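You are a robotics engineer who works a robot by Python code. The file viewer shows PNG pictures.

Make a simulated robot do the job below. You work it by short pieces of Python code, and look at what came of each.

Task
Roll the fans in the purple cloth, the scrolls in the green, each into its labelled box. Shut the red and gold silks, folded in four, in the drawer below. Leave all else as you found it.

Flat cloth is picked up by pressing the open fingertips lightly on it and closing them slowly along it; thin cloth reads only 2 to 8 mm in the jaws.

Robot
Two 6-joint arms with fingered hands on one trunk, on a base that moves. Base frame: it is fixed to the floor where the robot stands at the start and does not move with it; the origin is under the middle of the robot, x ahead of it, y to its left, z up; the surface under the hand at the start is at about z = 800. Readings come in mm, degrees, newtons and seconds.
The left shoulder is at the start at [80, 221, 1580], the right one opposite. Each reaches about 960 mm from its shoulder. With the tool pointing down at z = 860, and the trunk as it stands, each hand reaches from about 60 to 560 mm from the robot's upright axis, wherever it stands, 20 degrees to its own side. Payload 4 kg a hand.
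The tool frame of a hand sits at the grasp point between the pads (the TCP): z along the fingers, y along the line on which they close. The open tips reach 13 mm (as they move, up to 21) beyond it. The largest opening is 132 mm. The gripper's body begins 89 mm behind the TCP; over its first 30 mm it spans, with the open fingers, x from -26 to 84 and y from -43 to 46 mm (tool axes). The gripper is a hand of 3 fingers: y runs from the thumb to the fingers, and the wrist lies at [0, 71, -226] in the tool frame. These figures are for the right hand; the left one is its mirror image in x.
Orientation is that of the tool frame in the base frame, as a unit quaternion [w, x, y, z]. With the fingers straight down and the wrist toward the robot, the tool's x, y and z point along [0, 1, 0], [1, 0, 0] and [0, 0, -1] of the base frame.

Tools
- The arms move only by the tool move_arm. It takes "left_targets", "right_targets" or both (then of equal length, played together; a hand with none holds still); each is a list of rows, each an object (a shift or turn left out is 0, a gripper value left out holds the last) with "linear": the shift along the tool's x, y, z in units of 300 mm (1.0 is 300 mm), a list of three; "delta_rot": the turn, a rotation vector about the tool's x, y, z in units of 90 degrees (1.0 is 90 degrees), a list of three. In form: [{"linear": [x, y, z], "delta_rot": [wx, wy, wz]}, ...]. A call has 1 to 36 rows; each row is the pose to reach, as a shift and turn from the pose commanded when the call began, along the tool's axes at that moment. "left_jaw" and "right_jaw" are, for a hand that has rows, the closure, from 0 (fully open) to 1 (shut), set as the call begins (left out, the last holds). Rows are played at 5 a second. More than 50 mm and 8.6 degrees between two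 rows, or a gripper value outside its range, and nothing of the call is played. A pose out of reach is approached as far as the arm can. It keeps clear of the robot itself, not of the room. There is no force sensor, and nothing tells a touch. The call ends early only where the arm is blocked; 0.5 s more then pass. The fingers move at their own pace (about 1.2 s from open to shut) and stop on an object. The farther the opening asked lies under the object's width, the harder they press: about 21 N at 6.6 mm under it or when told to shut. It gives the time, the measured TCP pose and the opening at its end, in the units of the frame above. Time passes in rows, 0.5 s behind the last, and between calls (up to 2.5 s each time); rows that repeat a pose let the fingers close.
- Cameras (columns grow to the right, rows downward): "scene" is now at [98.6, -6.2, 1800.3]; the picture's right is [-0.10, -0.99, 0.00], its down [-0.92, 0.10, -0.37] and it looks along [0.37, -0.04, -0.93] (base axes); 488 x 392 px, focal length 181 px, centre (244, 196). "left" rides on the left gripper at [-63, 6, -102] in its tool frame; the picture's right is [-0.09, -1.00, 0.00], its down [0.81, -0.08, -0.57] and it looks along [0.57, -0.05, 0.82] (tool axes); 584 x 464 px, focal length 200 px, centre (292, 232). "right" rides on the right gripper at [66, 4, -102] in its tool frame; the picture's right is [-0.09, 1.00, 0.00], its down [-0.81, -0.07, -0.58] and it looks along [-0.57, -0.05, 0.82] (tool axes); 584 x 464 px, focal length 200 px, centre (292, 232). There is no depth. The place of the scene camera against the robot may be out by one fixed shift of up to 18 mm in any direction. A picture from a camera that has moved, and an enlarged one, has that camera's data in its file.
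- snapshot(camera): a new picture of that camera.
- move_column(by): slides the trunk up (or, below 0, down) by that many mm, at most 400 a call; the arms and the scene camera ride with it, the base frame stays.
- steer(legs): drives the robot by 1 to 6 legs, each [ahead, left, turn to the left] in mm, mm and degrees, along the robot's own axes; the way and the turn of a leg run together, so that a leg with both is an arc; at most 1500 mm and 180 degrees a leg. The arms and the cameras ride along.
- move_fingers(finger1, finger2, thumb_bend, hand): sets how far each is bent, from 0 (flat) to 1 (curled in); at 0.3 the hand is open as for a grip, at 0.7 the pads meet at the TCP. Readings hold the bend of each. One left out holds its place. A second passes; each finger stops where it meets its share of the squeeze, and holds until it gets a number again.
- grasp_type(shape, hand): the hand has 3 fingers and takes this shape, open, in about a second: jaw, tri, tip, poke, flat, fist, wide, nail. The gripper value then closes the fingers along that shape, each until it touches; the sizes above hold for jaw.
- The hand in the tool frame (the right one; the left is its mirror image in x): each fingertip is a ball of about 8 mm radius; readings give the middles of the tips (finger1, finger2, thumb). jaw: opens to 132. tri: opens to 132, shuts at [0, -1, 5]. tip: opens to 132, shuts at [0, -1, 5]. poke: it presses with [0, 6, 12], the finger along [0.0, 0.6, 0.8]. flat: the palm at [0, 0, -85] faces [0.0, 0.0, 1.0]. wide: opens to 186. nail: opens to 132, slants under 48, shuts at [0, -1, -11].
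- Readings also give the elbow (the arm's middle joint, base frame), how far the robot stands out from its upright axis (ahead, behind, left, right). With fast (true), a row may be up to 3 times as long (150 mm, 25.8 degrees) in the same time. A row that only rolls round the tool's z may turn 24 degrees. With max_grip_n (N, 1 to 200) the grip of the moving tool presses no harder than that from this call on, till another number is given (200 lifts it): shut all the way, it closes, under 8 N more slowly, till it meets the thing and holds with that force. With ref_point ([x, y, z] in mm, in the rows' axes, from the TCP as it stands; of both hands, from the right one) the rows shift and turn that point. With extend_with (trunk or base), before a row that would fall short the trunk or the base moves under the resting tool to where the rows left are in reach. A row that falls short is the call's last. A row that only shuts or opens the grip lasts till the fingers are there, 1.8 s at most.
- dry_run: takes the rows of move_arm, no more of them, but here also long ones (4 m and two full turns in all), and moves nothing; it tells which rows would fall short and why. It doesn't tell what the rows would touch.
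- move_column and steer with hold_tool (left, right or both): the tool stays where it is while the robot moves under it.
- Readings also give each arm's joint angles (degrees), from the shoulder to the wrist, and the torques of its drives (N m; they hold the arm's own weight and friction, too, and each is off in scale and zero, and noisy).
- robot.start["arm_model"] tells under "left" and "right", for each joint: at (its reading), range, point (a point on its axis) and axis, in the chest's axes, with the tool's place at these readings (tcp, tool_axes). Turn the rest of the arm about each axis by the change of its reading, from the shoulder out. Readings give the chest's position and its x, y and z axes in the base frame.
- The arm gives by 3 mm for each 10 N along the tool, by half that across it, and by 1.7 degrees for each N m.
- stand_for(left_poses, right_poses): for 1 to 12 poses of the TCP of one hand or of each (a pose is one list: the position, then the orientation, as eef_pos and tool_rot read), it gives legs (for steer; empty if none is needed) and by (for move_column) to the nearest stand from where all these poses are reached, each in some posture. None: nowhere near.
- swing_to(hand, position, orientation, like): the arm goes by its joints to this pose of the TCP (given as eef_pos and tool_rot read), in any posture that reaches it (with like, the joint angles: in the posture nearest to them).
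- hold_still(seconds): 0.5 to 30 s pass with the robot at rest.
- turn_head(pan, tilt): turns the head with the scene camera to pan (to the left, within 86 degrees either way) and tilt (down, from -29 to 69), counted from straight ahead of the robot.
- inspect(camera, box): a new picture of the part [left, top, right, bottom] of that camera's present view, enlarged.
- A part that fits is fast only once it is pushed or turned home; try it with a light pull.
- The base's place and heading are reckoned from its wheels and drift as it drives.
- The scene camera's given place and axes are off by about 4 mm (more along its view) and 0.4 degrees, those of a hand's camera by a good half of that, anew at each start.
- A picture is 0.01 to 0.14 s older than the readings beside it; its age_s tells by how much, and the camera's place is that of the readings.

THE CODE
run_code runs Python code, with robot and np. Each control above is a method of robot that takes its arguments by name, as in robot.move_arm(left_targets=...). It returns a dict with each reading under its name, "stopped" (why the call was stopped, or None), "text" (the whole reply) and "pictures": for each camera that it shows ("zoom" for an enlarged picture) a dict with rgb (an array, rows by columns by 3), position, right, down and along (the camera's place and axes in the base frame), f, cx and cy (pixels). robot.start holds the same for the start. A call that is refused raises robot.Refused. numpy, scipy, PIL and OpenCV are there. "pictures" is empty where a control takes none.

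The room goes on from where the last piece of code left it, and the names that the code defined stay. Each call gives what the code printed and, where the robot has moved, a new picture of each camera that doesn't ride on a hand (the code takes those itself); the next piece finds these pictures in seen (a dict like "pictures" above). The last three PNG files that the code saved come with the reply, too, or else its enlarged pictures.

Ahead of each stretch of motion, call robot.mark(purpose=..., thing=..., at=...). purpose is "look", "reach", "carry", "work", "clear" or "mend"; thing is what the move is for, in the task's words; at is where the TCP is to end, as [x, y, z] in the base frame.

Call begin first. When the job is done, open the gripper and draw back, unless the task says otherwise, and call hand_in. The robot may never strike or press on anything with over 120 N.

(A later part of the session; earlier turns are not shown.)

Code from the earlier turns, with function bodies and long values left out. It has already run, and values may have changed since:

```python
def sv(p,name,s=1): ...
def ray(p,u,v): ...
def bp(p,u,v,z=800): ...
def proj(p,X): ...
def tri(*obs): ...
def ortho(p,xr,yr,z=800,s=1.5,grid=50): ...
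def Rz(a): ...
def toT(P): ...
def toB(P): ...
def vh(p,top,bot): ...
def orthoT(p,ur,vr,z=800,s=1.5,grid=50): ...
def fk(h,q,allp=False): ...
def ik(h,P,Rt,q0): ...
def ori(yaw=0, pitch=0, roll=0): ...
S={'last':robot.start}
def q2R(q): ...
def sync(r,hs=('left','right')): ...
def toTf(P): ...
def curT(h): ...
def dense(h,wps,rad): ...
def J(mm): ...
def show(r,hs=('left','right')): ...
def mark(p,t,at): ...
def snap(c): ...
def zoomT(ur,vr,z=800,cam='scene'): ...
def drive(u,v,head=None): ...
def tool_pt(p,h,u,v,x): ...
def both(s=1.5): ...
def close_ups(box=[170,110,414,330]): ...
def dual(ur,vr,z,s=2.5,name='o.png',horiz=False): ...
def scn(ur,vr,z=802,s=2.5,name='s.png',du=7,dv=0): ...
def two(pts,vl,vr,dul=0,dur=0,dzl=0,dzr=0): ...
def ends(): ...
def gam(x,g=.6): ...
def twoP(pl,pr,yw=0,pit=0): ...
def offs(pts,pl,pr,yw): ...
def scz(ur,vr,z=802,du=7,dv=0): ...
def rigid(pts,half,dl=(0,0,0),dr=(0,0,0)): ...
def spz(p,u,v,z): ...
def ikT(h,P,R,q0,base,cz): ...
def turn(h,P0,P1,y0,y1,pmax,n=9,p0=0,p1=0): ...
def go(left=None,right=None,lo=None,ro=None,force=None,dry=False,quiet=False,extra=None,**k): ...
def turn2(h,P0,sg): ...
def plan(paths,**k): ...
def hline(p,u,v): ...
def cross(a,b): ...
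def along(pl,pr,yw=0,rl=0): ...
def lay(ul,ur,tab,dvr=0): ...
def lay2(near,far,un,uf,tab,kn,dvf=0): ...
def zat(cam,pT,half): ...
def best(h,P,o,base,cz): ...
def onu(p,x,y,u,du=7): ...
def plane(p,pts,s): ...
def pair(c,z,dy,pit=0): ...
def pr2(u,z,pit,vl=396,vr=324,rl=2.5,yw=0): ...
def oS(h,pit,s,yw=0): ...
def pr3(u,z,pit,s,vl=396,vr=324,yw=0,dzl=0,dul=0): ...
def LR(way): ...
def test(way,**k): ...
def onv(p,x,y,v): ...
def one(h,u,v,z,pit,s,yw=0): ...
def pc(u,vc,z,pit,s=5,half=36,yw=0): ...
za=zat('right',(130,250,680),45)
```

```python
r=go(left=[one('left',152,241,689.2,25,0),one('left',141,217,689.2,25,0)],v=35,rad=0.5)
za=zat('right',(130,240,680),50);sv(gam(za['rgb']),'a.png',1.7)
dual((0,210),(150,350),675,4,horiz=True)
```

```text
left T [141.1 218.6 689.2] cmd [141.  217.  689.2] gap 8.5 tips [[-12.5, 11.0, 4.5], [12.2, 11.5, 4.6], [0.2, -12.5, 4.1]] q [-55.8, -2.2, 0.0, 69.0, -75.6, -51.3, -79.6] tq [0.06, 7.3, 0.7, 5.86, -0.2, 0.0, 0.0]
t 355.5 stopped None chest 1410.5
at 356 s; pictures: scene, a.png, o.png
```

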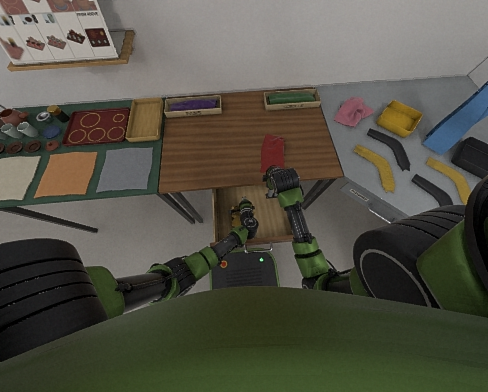

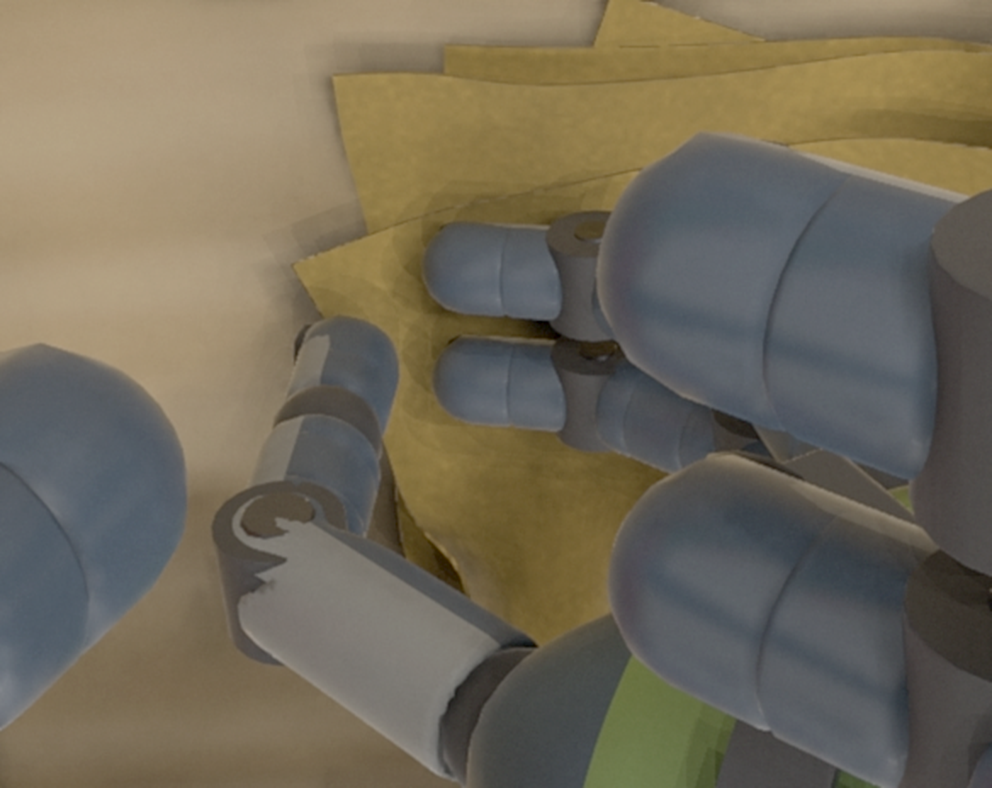

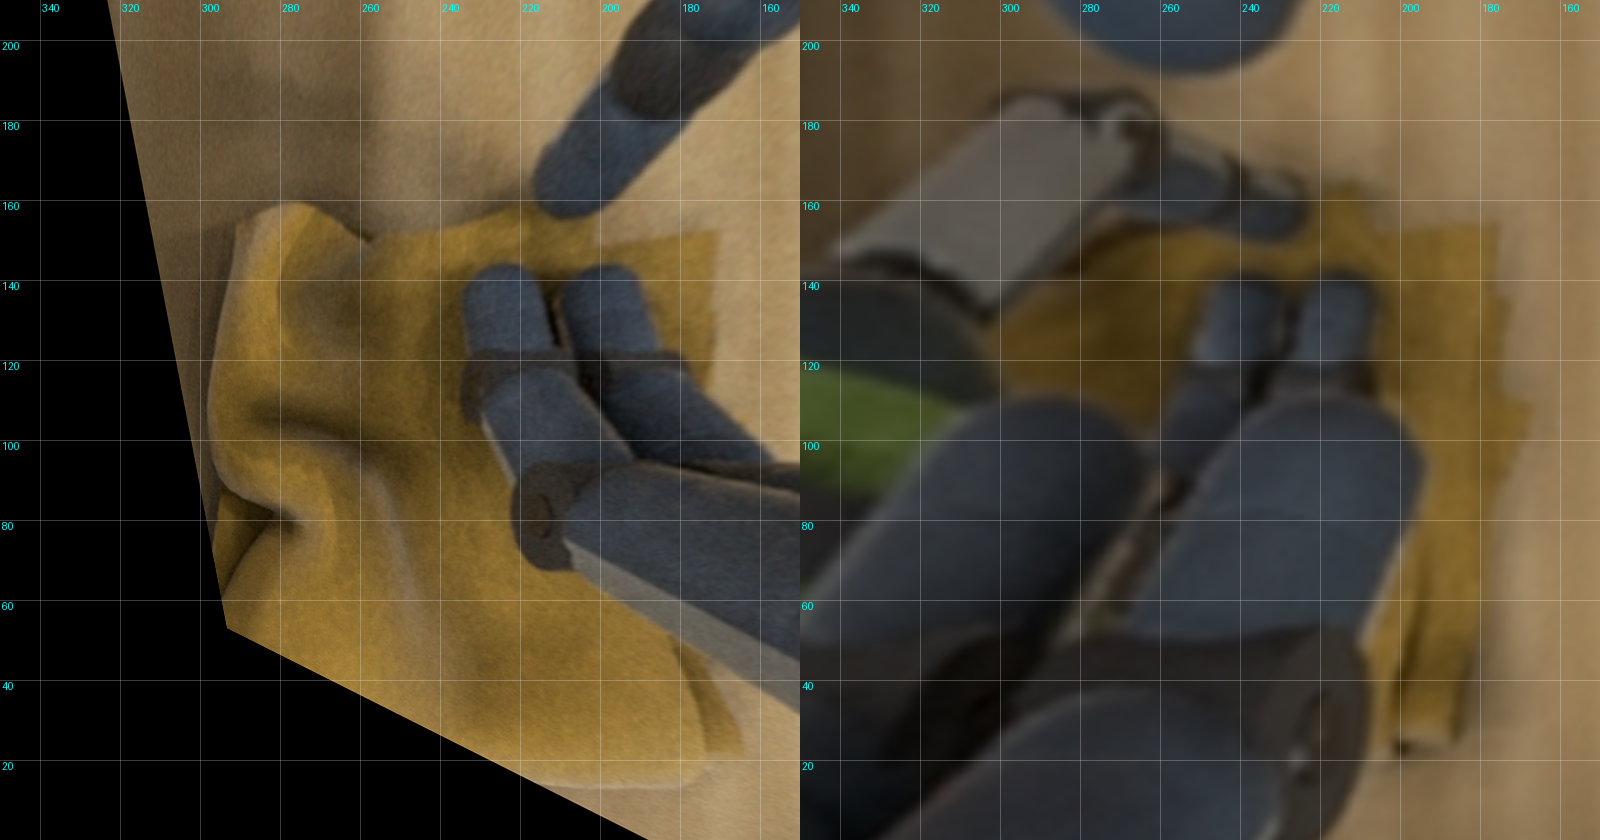

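```python
r=go(left=[one('left',143,218,699,25,0),one('left',166,224.5,699,25,-1.5),one('left',167,224.5,693,25,-1.5)],v=60,rad=4)
za=zat('right',(150,215,676),35);sv(gam(za['rgb']),'a.png',1.7)
dual((100,200),(150,290),674,6,horiz=True)
```

```text
left T [167.4 226.2 693.2] cmd [167.  224.5 693. ] gap 7.7 tips [[-11.7, 12.9, 5.1], [12.0, 12.1, 5.9], [0.2, -12.5, 4.1]] q [-52.0, -0.5, 0.0, 67.7, -76.3, -49.1, -82.0] tq [0.39, 8.68, 0.65, 6.47, -0.5, -0.21, -0.05]
t 357.0 stopped None chest 1410.5
at 357 s; pictures: scene, a.png, o.png
```

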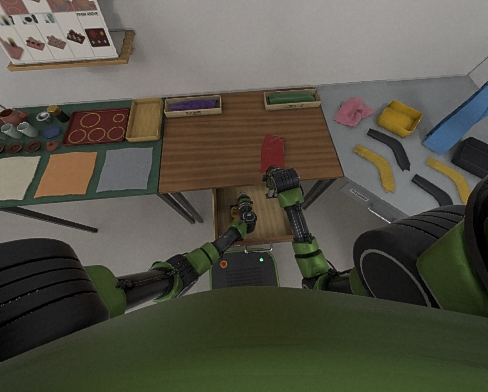

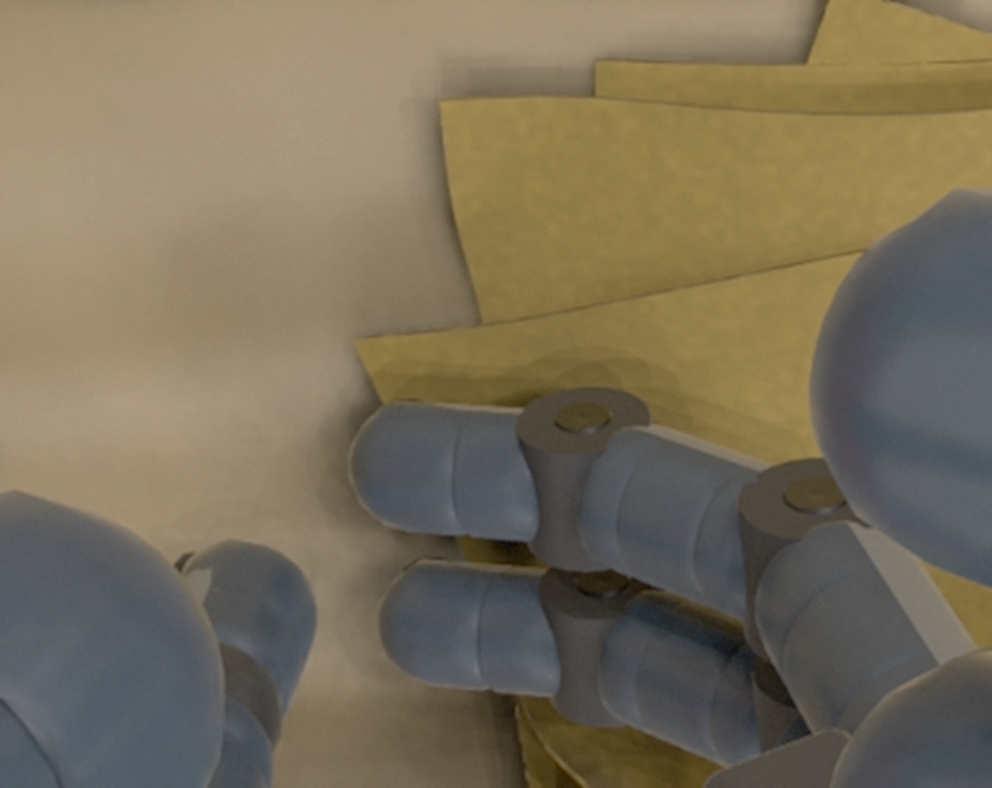

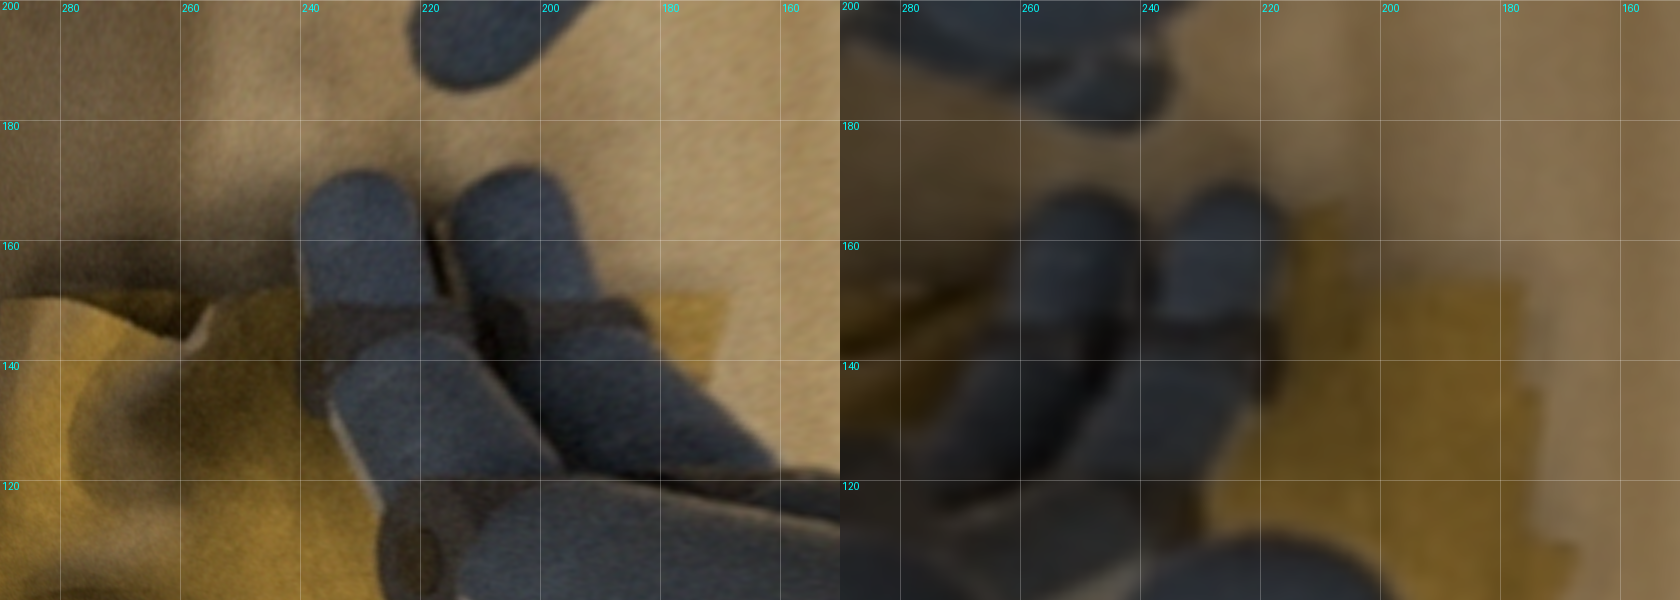

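```python
r=go(left=[one('left',167,223,687.8,25,-1.5),one('left',167,197,687.8,25,-1.5)],v=35,rad=0.5)
za=zat('right',(130,220,676),50);sv(gam(za['rgb']),'a.png',1.7)
dual((0,210),(130,330),675,4,horiz=True)
```

```text
left T [167.1 198.1 688.4] cmd [167.  197.  687.8] gap 8.7 tips [[-11.7, 12.9, 5.1], [12.0, 11.3, 5.6], [0.2, -12.5, 4.1]] q [-54.8, 3.7, 0.0, 61.9, -76.9, -51.1, -79.3] tq [-0.12, 10.23, 0.36, 5.96, -0.39, -0.3, -0.06]
t 358.3 stopped None chest 1410.5
at 358 s; pictures: scene, a.png, o.png
```

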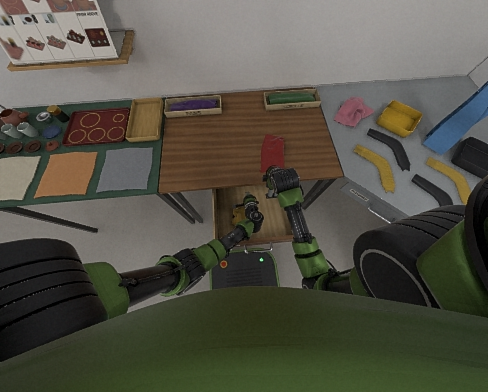

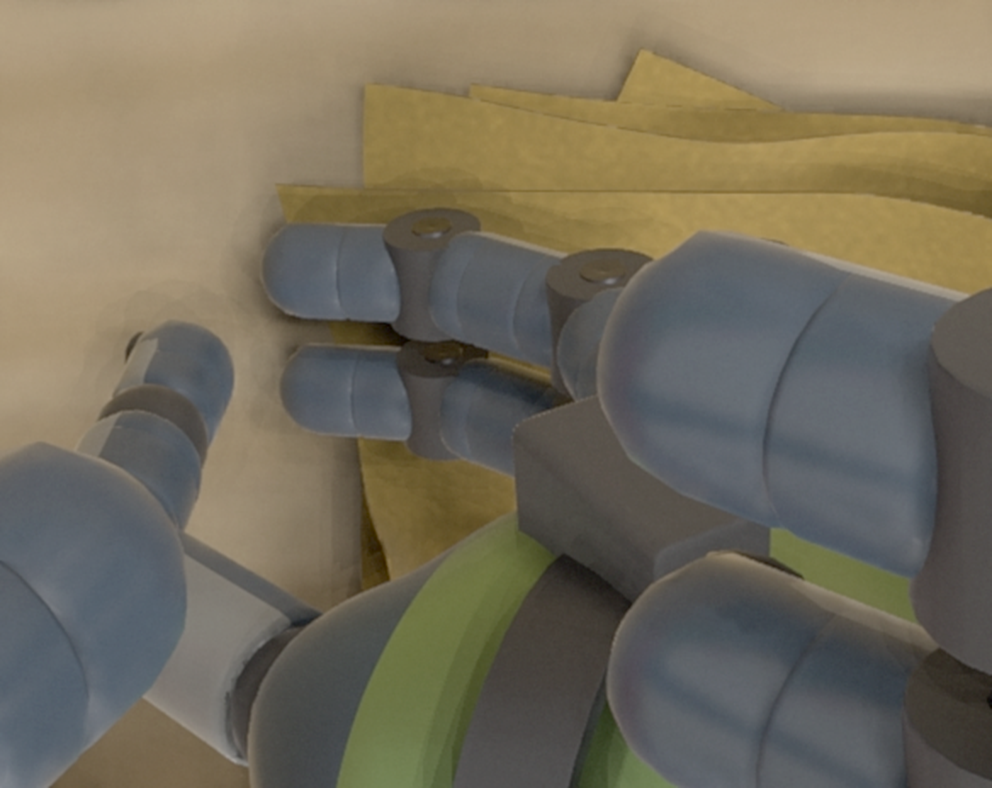

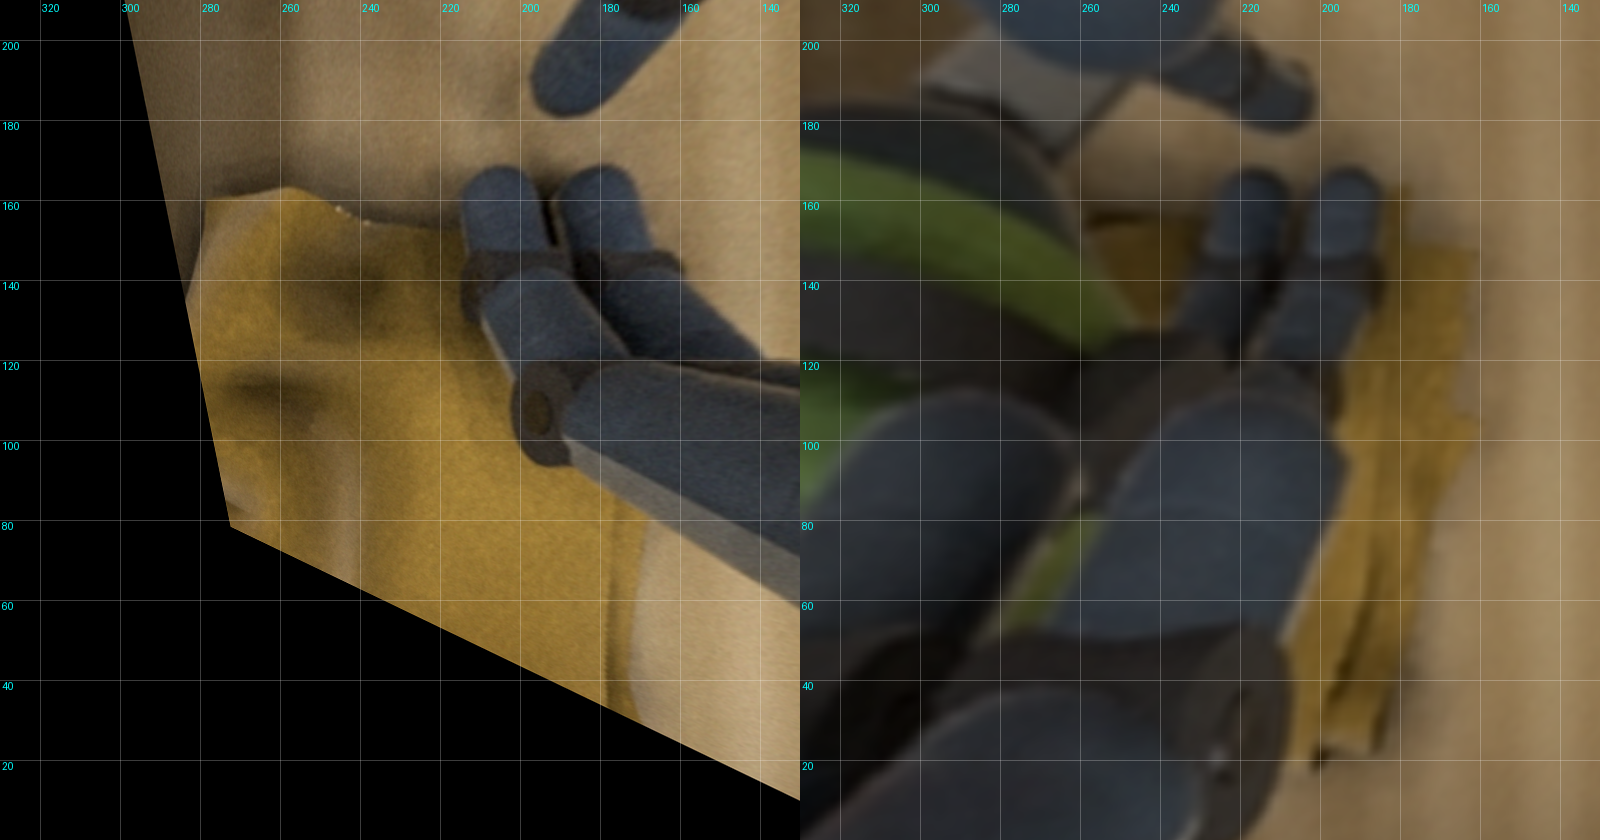

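```python
mark('carry','gold silk: slide the packet to the drawer\'s left side',(105,265,688))
Lw=[one('left',165,197,700,25,-1),one('left',108,212,702,12,0),one('left',105,213,687.7,12,0),one('left',105,263,687.7,12,0),one('left',105,263,720,10,0)]
r=go(left=Lw,v=80,rad=3)
zb=zat('left',(90,270,680),120);sv(gam(zb['rgb']),'b.png',1.7)
za=zat('right',(90,270,676),60);sv(gam(za['rgb']),'a.png',1.7)
```

```text
left T [105.3 264.4 720. ] cmd [105. 263. 720.] gap 8.5 tips [[-11.7, 12.9, 5.1], [12.0, 11.3, 5.6], [0.2, -12.5, 4.1]] q [-48.5, -10.9, 0.0, 89.5, -47.6, -51.6, -109.2] tq [0.37, 6.2, 0.45, 7.25, -0.35, 0.06, -0.07]
t 361.2 stopped None chest 1410.5
at 361 s; pictures: scene, b.png, a.png
```

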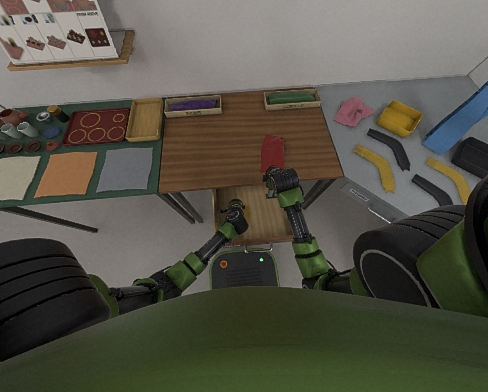

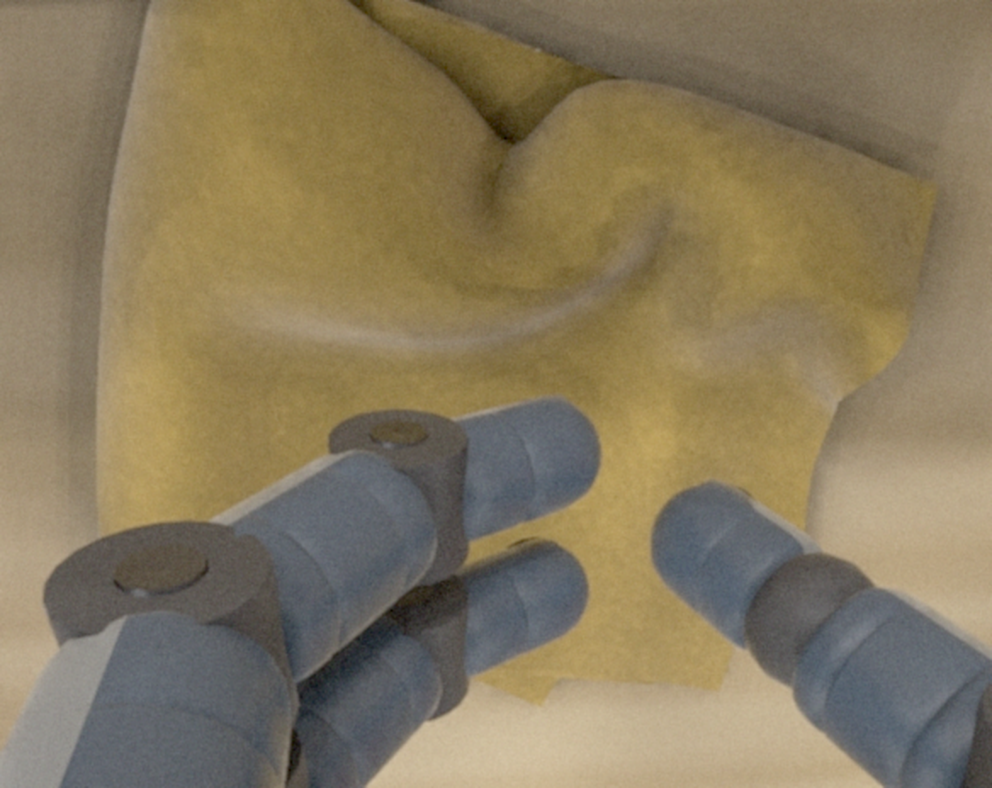

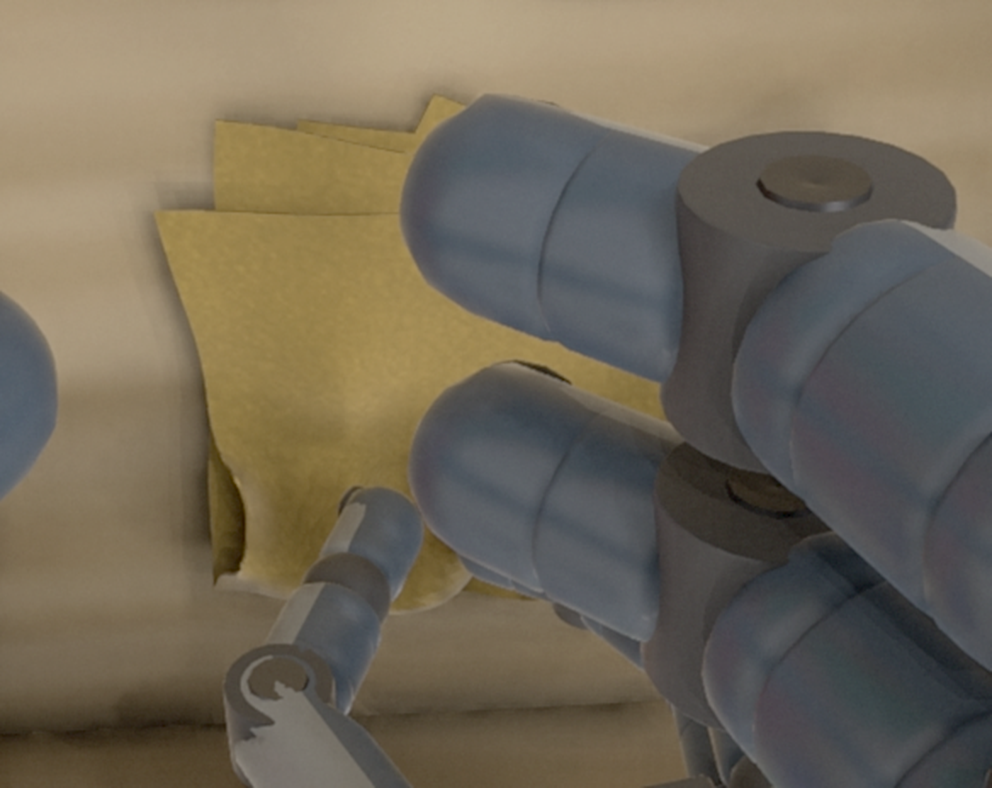

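```python
way=[(one('left',110,255,800,8,1),one('right',150,107,880,0,3)),(one('left',150,225,868,4,2),one('right',190,104,880,0,3)),(one('left',235,195,878,0,2.5),one('right',240,100,878,0,2.5))]
if test(way,v=200):
    mark('reach','red silk: its near part',(240,100,878))
    r=go(**LR(way),v=200,lo=20,ro=20)
    r=robot.steer(legs=[[0,-186,0]],hold_tool='both');S['last']=r;sync(r);show(r);print(r['stopped'],toT([*r['robot x, y, heading'][:2],0]))
    scn((-70,560),(-90,400),803,1.8)
    dual((200,560),(-70,170),803,2.8,horiz=True)
```

```text
9 every row is in reach
left T [234.8 197.1 878.4] cmd [235. 195. 878.] gap 20.2 tips [[-12.2, 18.0, 5.3], [11.7, 17.8, 5.0], [0.3, -19.4, 4.1]] q [-37.3, 11.9, 0.0, 93.2, -22.9, -71.8, -140.6] tq [-0.36, 14.37, 0.45, 6.98, -0.33, 0.42, 0.04]
right T [239.7 101.2 878.2] cmd [240. 100. 878.] gap 20.6 tips [[11.8, 17.2, 3.9], [-11.0, 18.3, 5.2], [0.5, -19.2, 3.3]] q [-7.9, -0.6, 0.0, 108.5, -3.2, -67.8, -171.8] tq [-1.25, 10.32, -0.49, 7.1, -0.07, 0.35, -0.06]
t 363.4 stopped None chest 1410.5
left T [234.7 193.4 878.2] cmd [234.7 193.4 878.2] gap 20.2 tips [[-12.2, 18.0, 5.3], [11.7, 17.8, 5.0], [0.3, -19.4, 4.1]] q [-14.1, -0.4, 0.0, 108.3, -8.1, -68.3, -164.1] tq [-0.62, 9.5, 0.44, 7.11, -0.01, 0.45, -0.01]
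right T [239.8  98.8 877.8] cmd [239.8  98.8 877.8] gap 20.6 tips [[11.8, 17.2, 3.9], [-11.0, 18.3, 5.2], [0.5, -19.2, 3.3]] q [-32.7, 9.4, 0.0, 96.5, -19.5, -70.7, -146.4] tq [-1.34, 13.25, -0.46, 7.4, -0.26, 0.37, -0.06]
t 367.9 stopped None chest 1410.5
None [-279.    80.4    0. ]
at 368 s; pictures: scene, s.png, o.png
```

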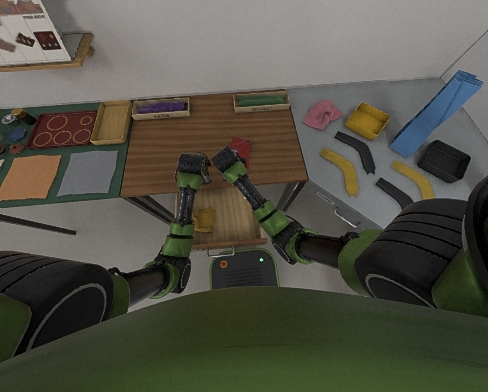

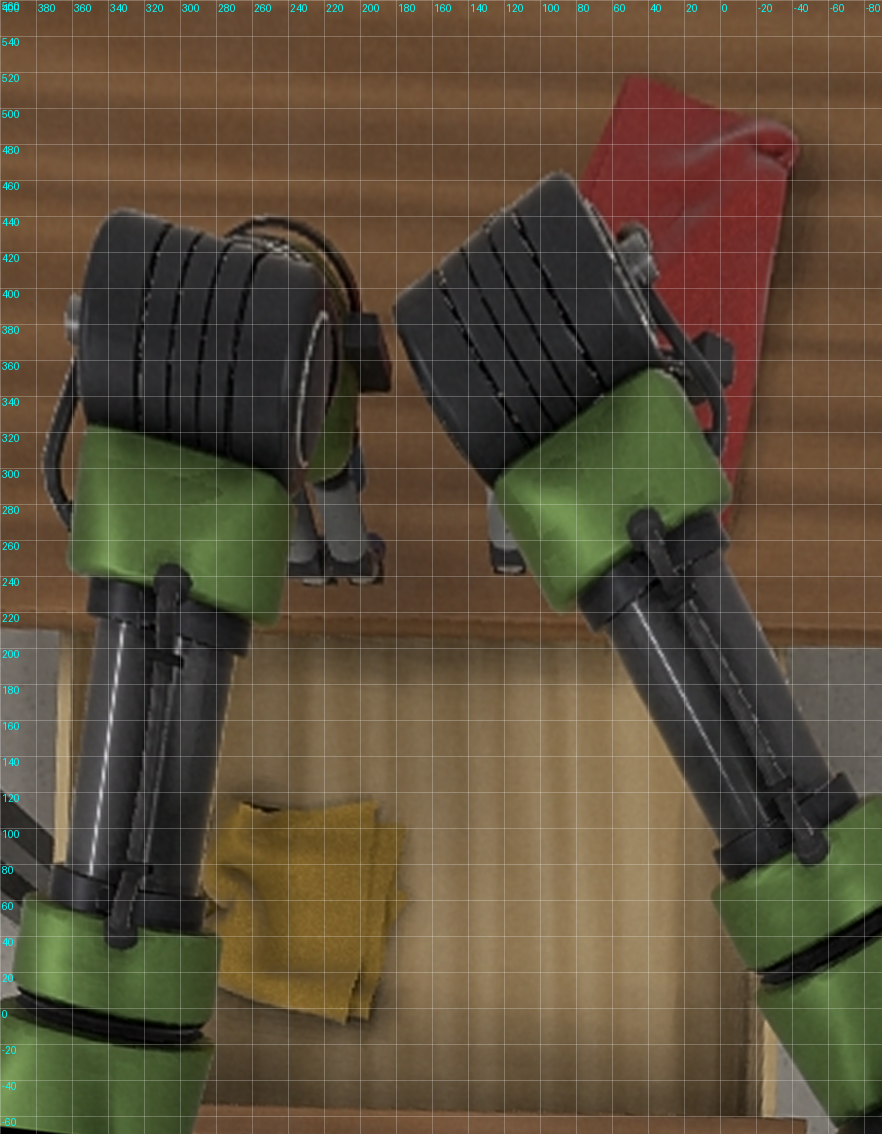

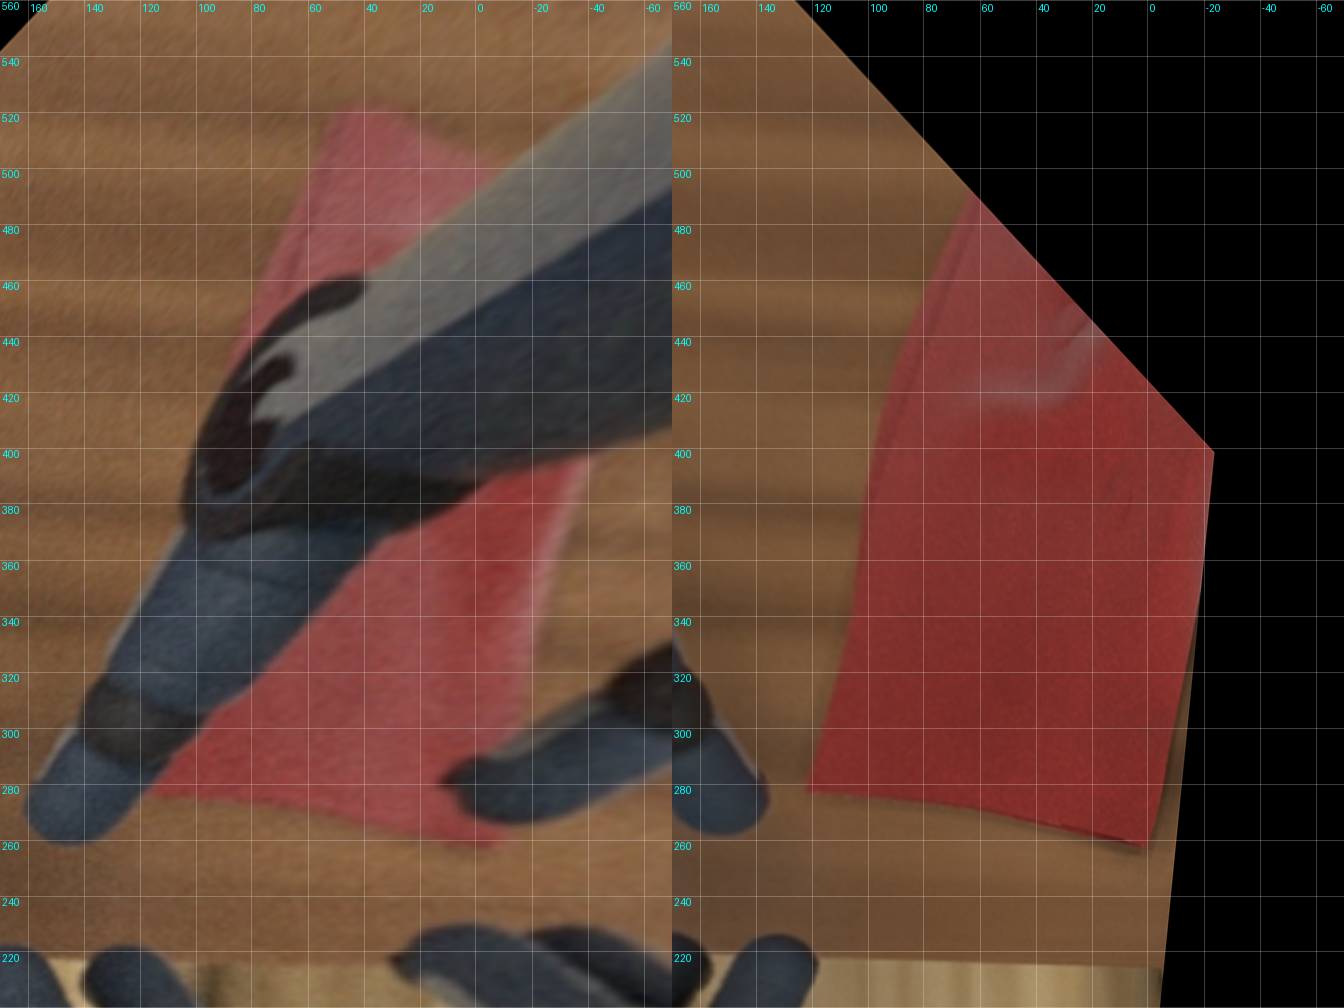

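```python
z=zoomT((440,530),(-60,70),805);sv(gam(z['rgb']),'c.png',2)
```

```text
at 368 s; pictures: c.png
```

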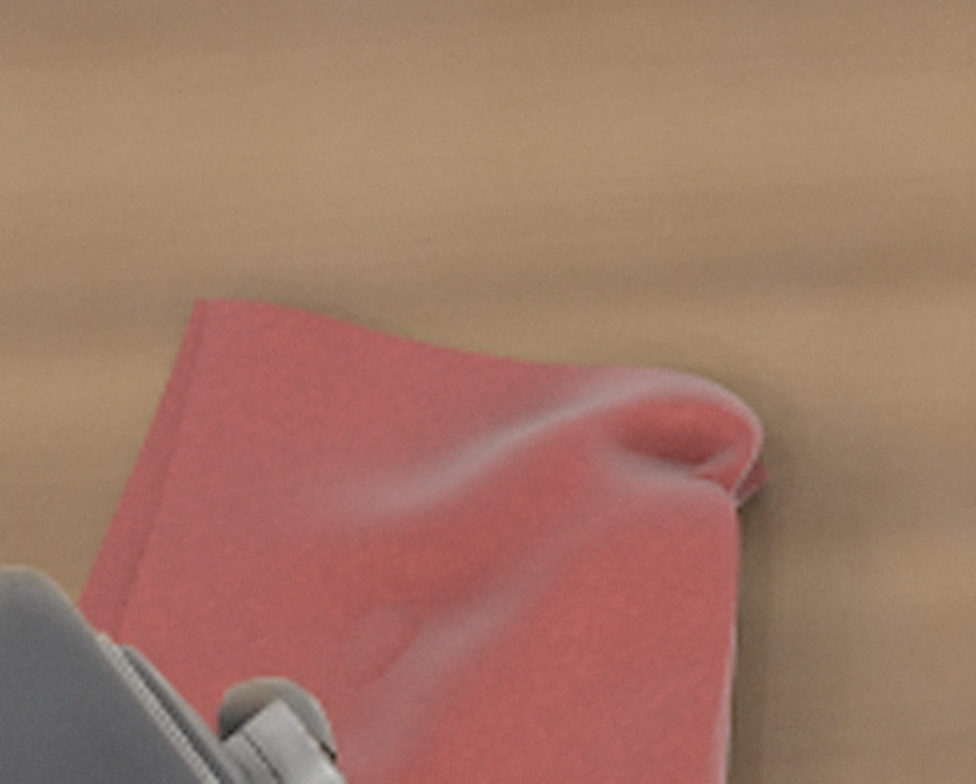

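```python
wayP=[pc(300,110,872,0,3,42,-4),pc(333,55,845,0,3.5,36,-8),pc(333,53,813.6,0,3.5,36,-8)]
wayS=[pc(251,69,813.6,0,3.5,36,0)]
if test(wayP+wayS,v=150):
    mark('reach','red silk: press on its near part',(333,17,813.6))
    r=go(**LR(wayP),v=150,rad=15)
    mark('carry','red silk: slide it till its near end overhangs',(251,33,813.6))
    r=go(**LR(wayS),v=70)
    dual((150,470),(-30,170),803,3,horiz=True)
    scn((150,470),(-40,180),803,2.5)
```

```text
11 every row is in reach
left T [337.8  87.9 815.5] cmd [338.   88.6 813.6] gap 20.7 tips [[-11.6, 17.2, 5.4], [11.7, 17.8, 5.0], [0.3, -19.4, 4.1]] q [-21.1, 19.4, 0.0, 72.3, -8.0, -52.1, -162.2] tq [0.02, 14.5, 0.23, 5.18, 0.25, 0.29, -0.04]
right T [328.1  17.  815.1] cmd [328.   17.4 813.6] gap 20.7 tips [[11.8, 17.2, 3.9], [-11.0, 18.3, 5.2], [0.5, -19.2, 3.3]] q [-19.5, 16.3, 0.0, 76.7, -17.3, -56.1, -147.2] tq [-1.4, 13.75, -0.46, 5.73, 0.0, 0.18, -0.06]
t 370.0 stopped None chest 1410.7
left T [251.9 104.  815.9] cmd [251.  105.  813.6] gap 21.2 tips [[-11.9, 17.7, 4.9], [11.7, 17.8, 5.0], [0.3, -19.4, 4.1]] q [-24.8, 5.8, 0.0, 90.6, -15.8, -59.3, -149.8] tq [-0.01, 9.29, 0.21, 5.89, 0.15, -0.11, -0.09]
right T [251.7  32.3 815.3] cmd [251.   33.  813.6] gap 20.2 tips [[11.9, 17.3, 4.9], [-11.0, 18.3, 5.2], [0.5, -19.2, 3.3]] q [-23.6, 5.3, 0.0, 91.1, -13.9, -58.5, -153.0] tq [-2.3, 9.43, -0.39, 6.22, 0.0, 0.15, 0.08]
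t 372.3 stopped None chest 1410.5
at 372 s; pictures: scene, o.png, s.png
```

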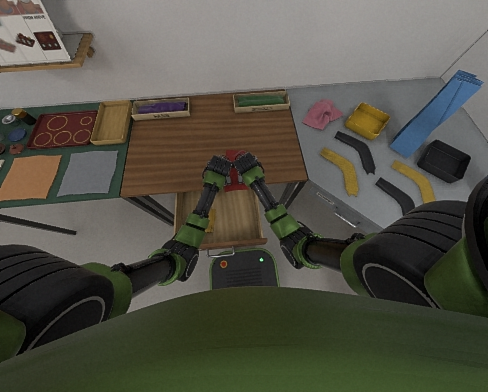

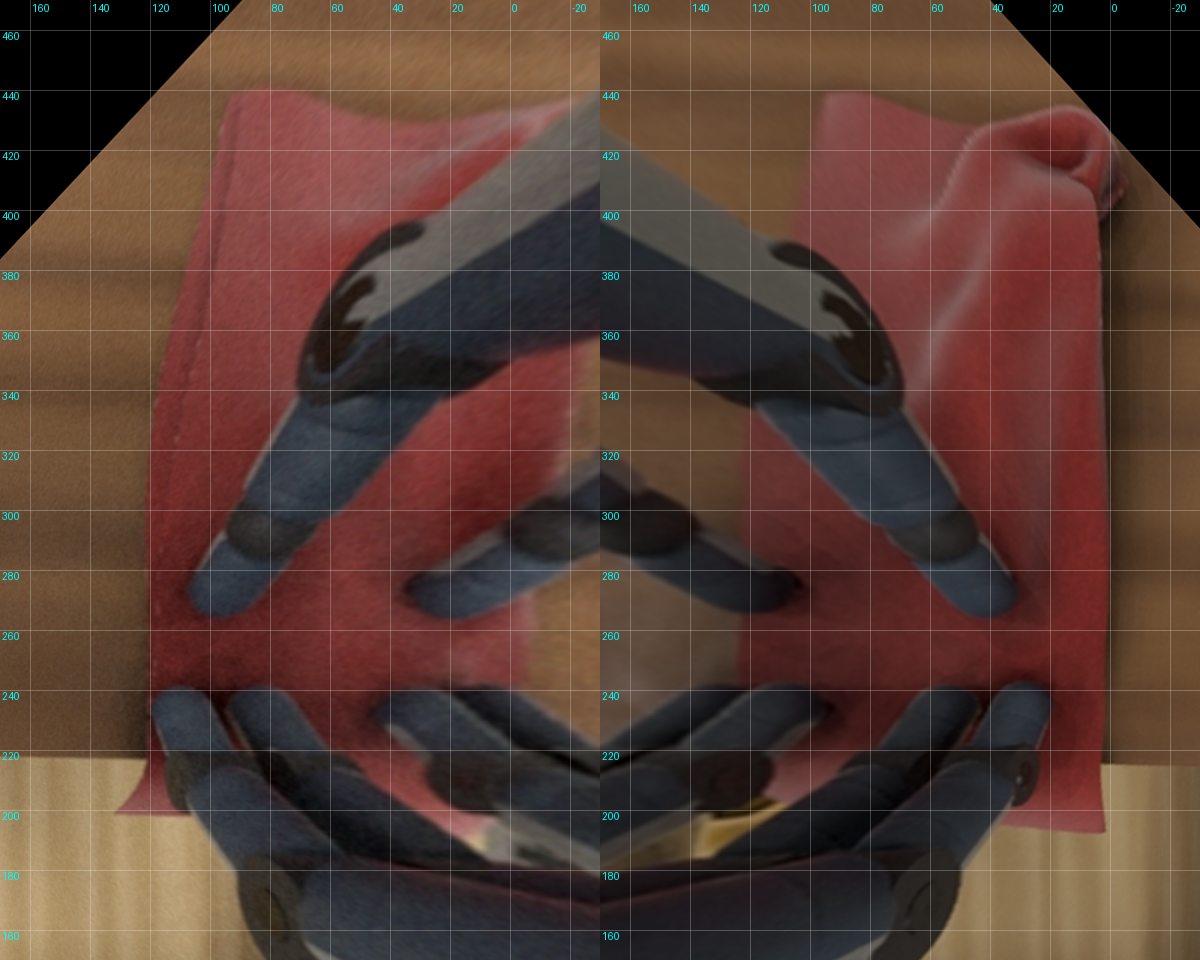

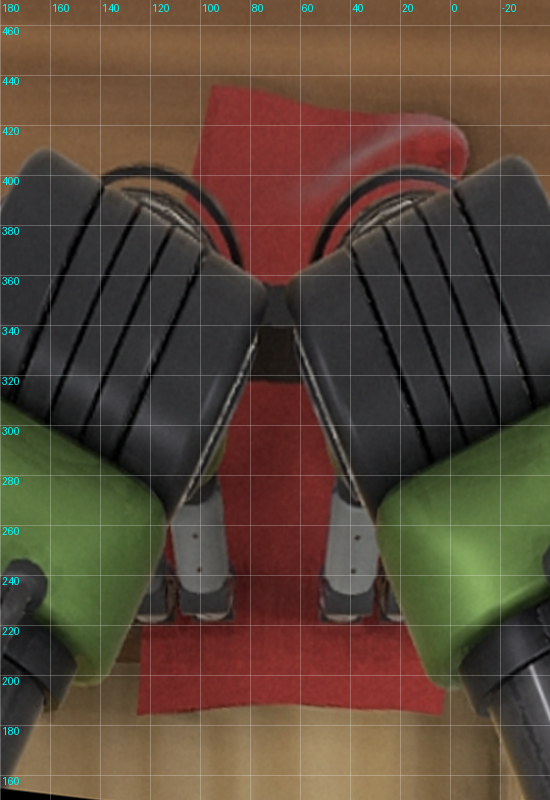

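```python
way=[pc(251,69,842,0,3.5,36),pc(205,67,846,24,5,36),pc(166,65,826,44,6.5,35),pc(160,64,806,52,7,34)]
if test(way,v=130):
    mark('reach','red silk: its overhanging near end',(160,30,806))
    r=go(**LR(way),v=130,lo=56,ro=56)
    both(1.8)
```

```text
10 every row is in reach
left T [159.6  97.4 806.5] cmd [160.  98. 806.] gap 56.1 tips [[-12.5, 36.2, 4.8], [11.9, 35.7, 4.7], [-0.6, -37.3, 3.9]] q [-51.0, -18.8, 0.0, 88.4, -110.9, -50.9, -56.9] tq [-0.01, 2.47, 0.59, 6.39, -0.64, -0.65, -0.04]
right T [159.6  29.4 805.9] cmd [160.  30. 806.] gap 55.8 tips [[11.6, 35.8, 5.0], [-12.2, 36.6, 4.9], [0.1, -37.4, 3.7]] q [-45.6, -21.4, 0.0, 90.2, -116.5, -44.9, -52.3] tq [-1.21, 2.55, -0.31, 6.79, -0.67, -0.49, -0.04]
t 374.9 stopped None chest 1410.5
at 375 s; pictures: scene, l.png, r.png
```

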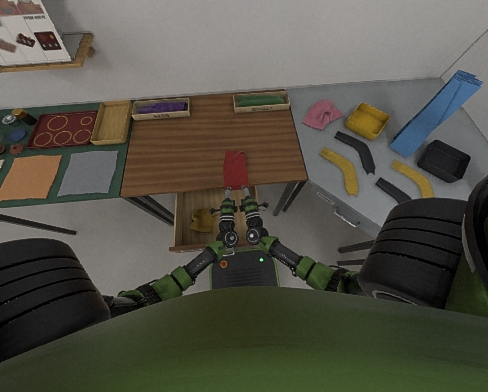

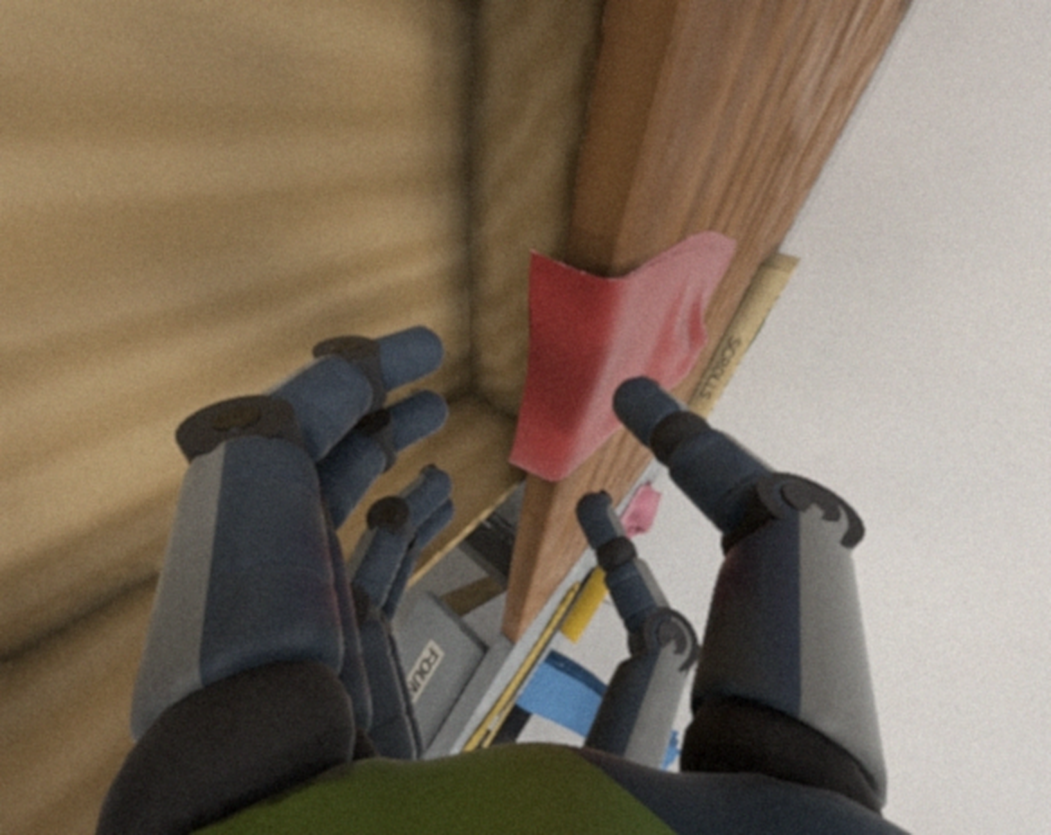

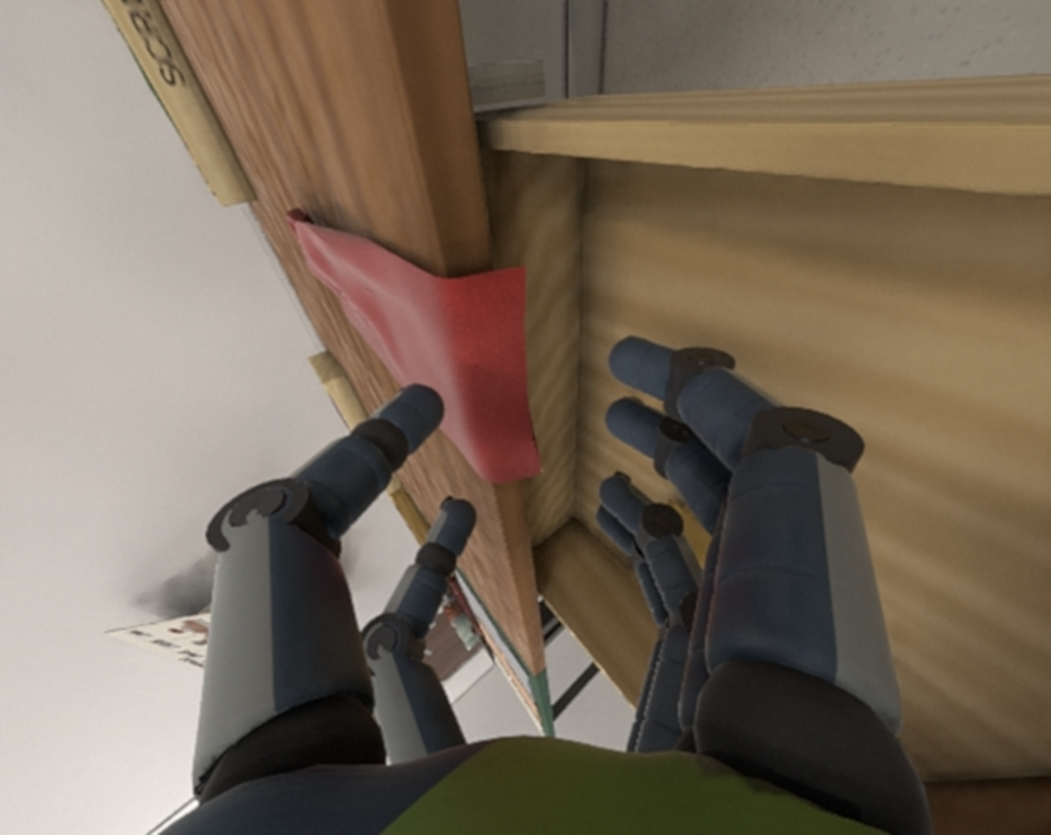

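```python
pl=snap('left');pr=snap('right')
for nm,a_,b_ in (('free corner',(531,250),(541,472)),('spine corner',(509,461),(525,266))):
    X,e=tri((pl,a_[0]/1.8,a_[1]/1.8),(pr,b_[0]/1.8,b_[1]/1.8));print(nm,toT(X),e)
for nm,p,px in (('R top edge',pr,(428,200)),('L top edge',pl,(632,200))):
    print(nm,toT(bp(p,px[0]/1.8,px[1]/1.8,800)))
print(onu(pr,484/1.8,200/1.8,215,0),onu(pl,573/1.8,200/1.8,218,0))
```

```text
free corner [197.4 127.4 774.5] [0.3, 0.3]
spine corner [197.8   3.8 772.4] [0.0, 0.0]
R top edge [210.4 -22.8 800. ]
L top edge [218.9 146.9 800. ]
[215.  -17.6 775.7] [218.  142.5 776.7]
at 375 s; pictures: none, as the robot has not moved
```

```python
def p2(u,z,pit=52,s=7): return (one('left',u+2,100,z,pit,s),one('right',u,31,z,pit,s))
wayU=[p2(186,793),p2(224,793),p2(222,806)]
if test(wayU+[p2(200,810)],v=90,rad=6):
    mark('reach','red silk: fingers under both hems',(222,31,806))
    r=go(**LR(wayU),v=90,rad=6)
    both(1.6)
```

```text
7 every row is in reach
left T [223.5  99.5 806.4] cmd [224. 100. 806.] gap 56.1 tips [[-12.5, 36.2, 4.8], [11.9, 35.7, 4.7], [-0.6, -37.3, 3.9]] q [-39.8, -12.7, 0.0, 83.6, -117.8, -40.7, -52.6] tq [0.08, 4.51, 0.98, 6.9, -0.56, -0.68, 0.0]
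right T [221.8  30.5 806.2] cmd [222.  31. 806.] gap 55.8 tips [[11.6, 35.8, 5.0], [-12.2, 36.6, 4.9], [0.1, -37.4, 3.7]] q [-35.8, -14.6, 0.0, 85.3, -123.2, -35.9, -47.8] tq [-2.02, 4.07, -0.51, 7.25, -0.44, -0.69, -0.06]
t 376.5 stopped None chest 1410.5
at 377 s; pictures: scene, l.png, r.png
```

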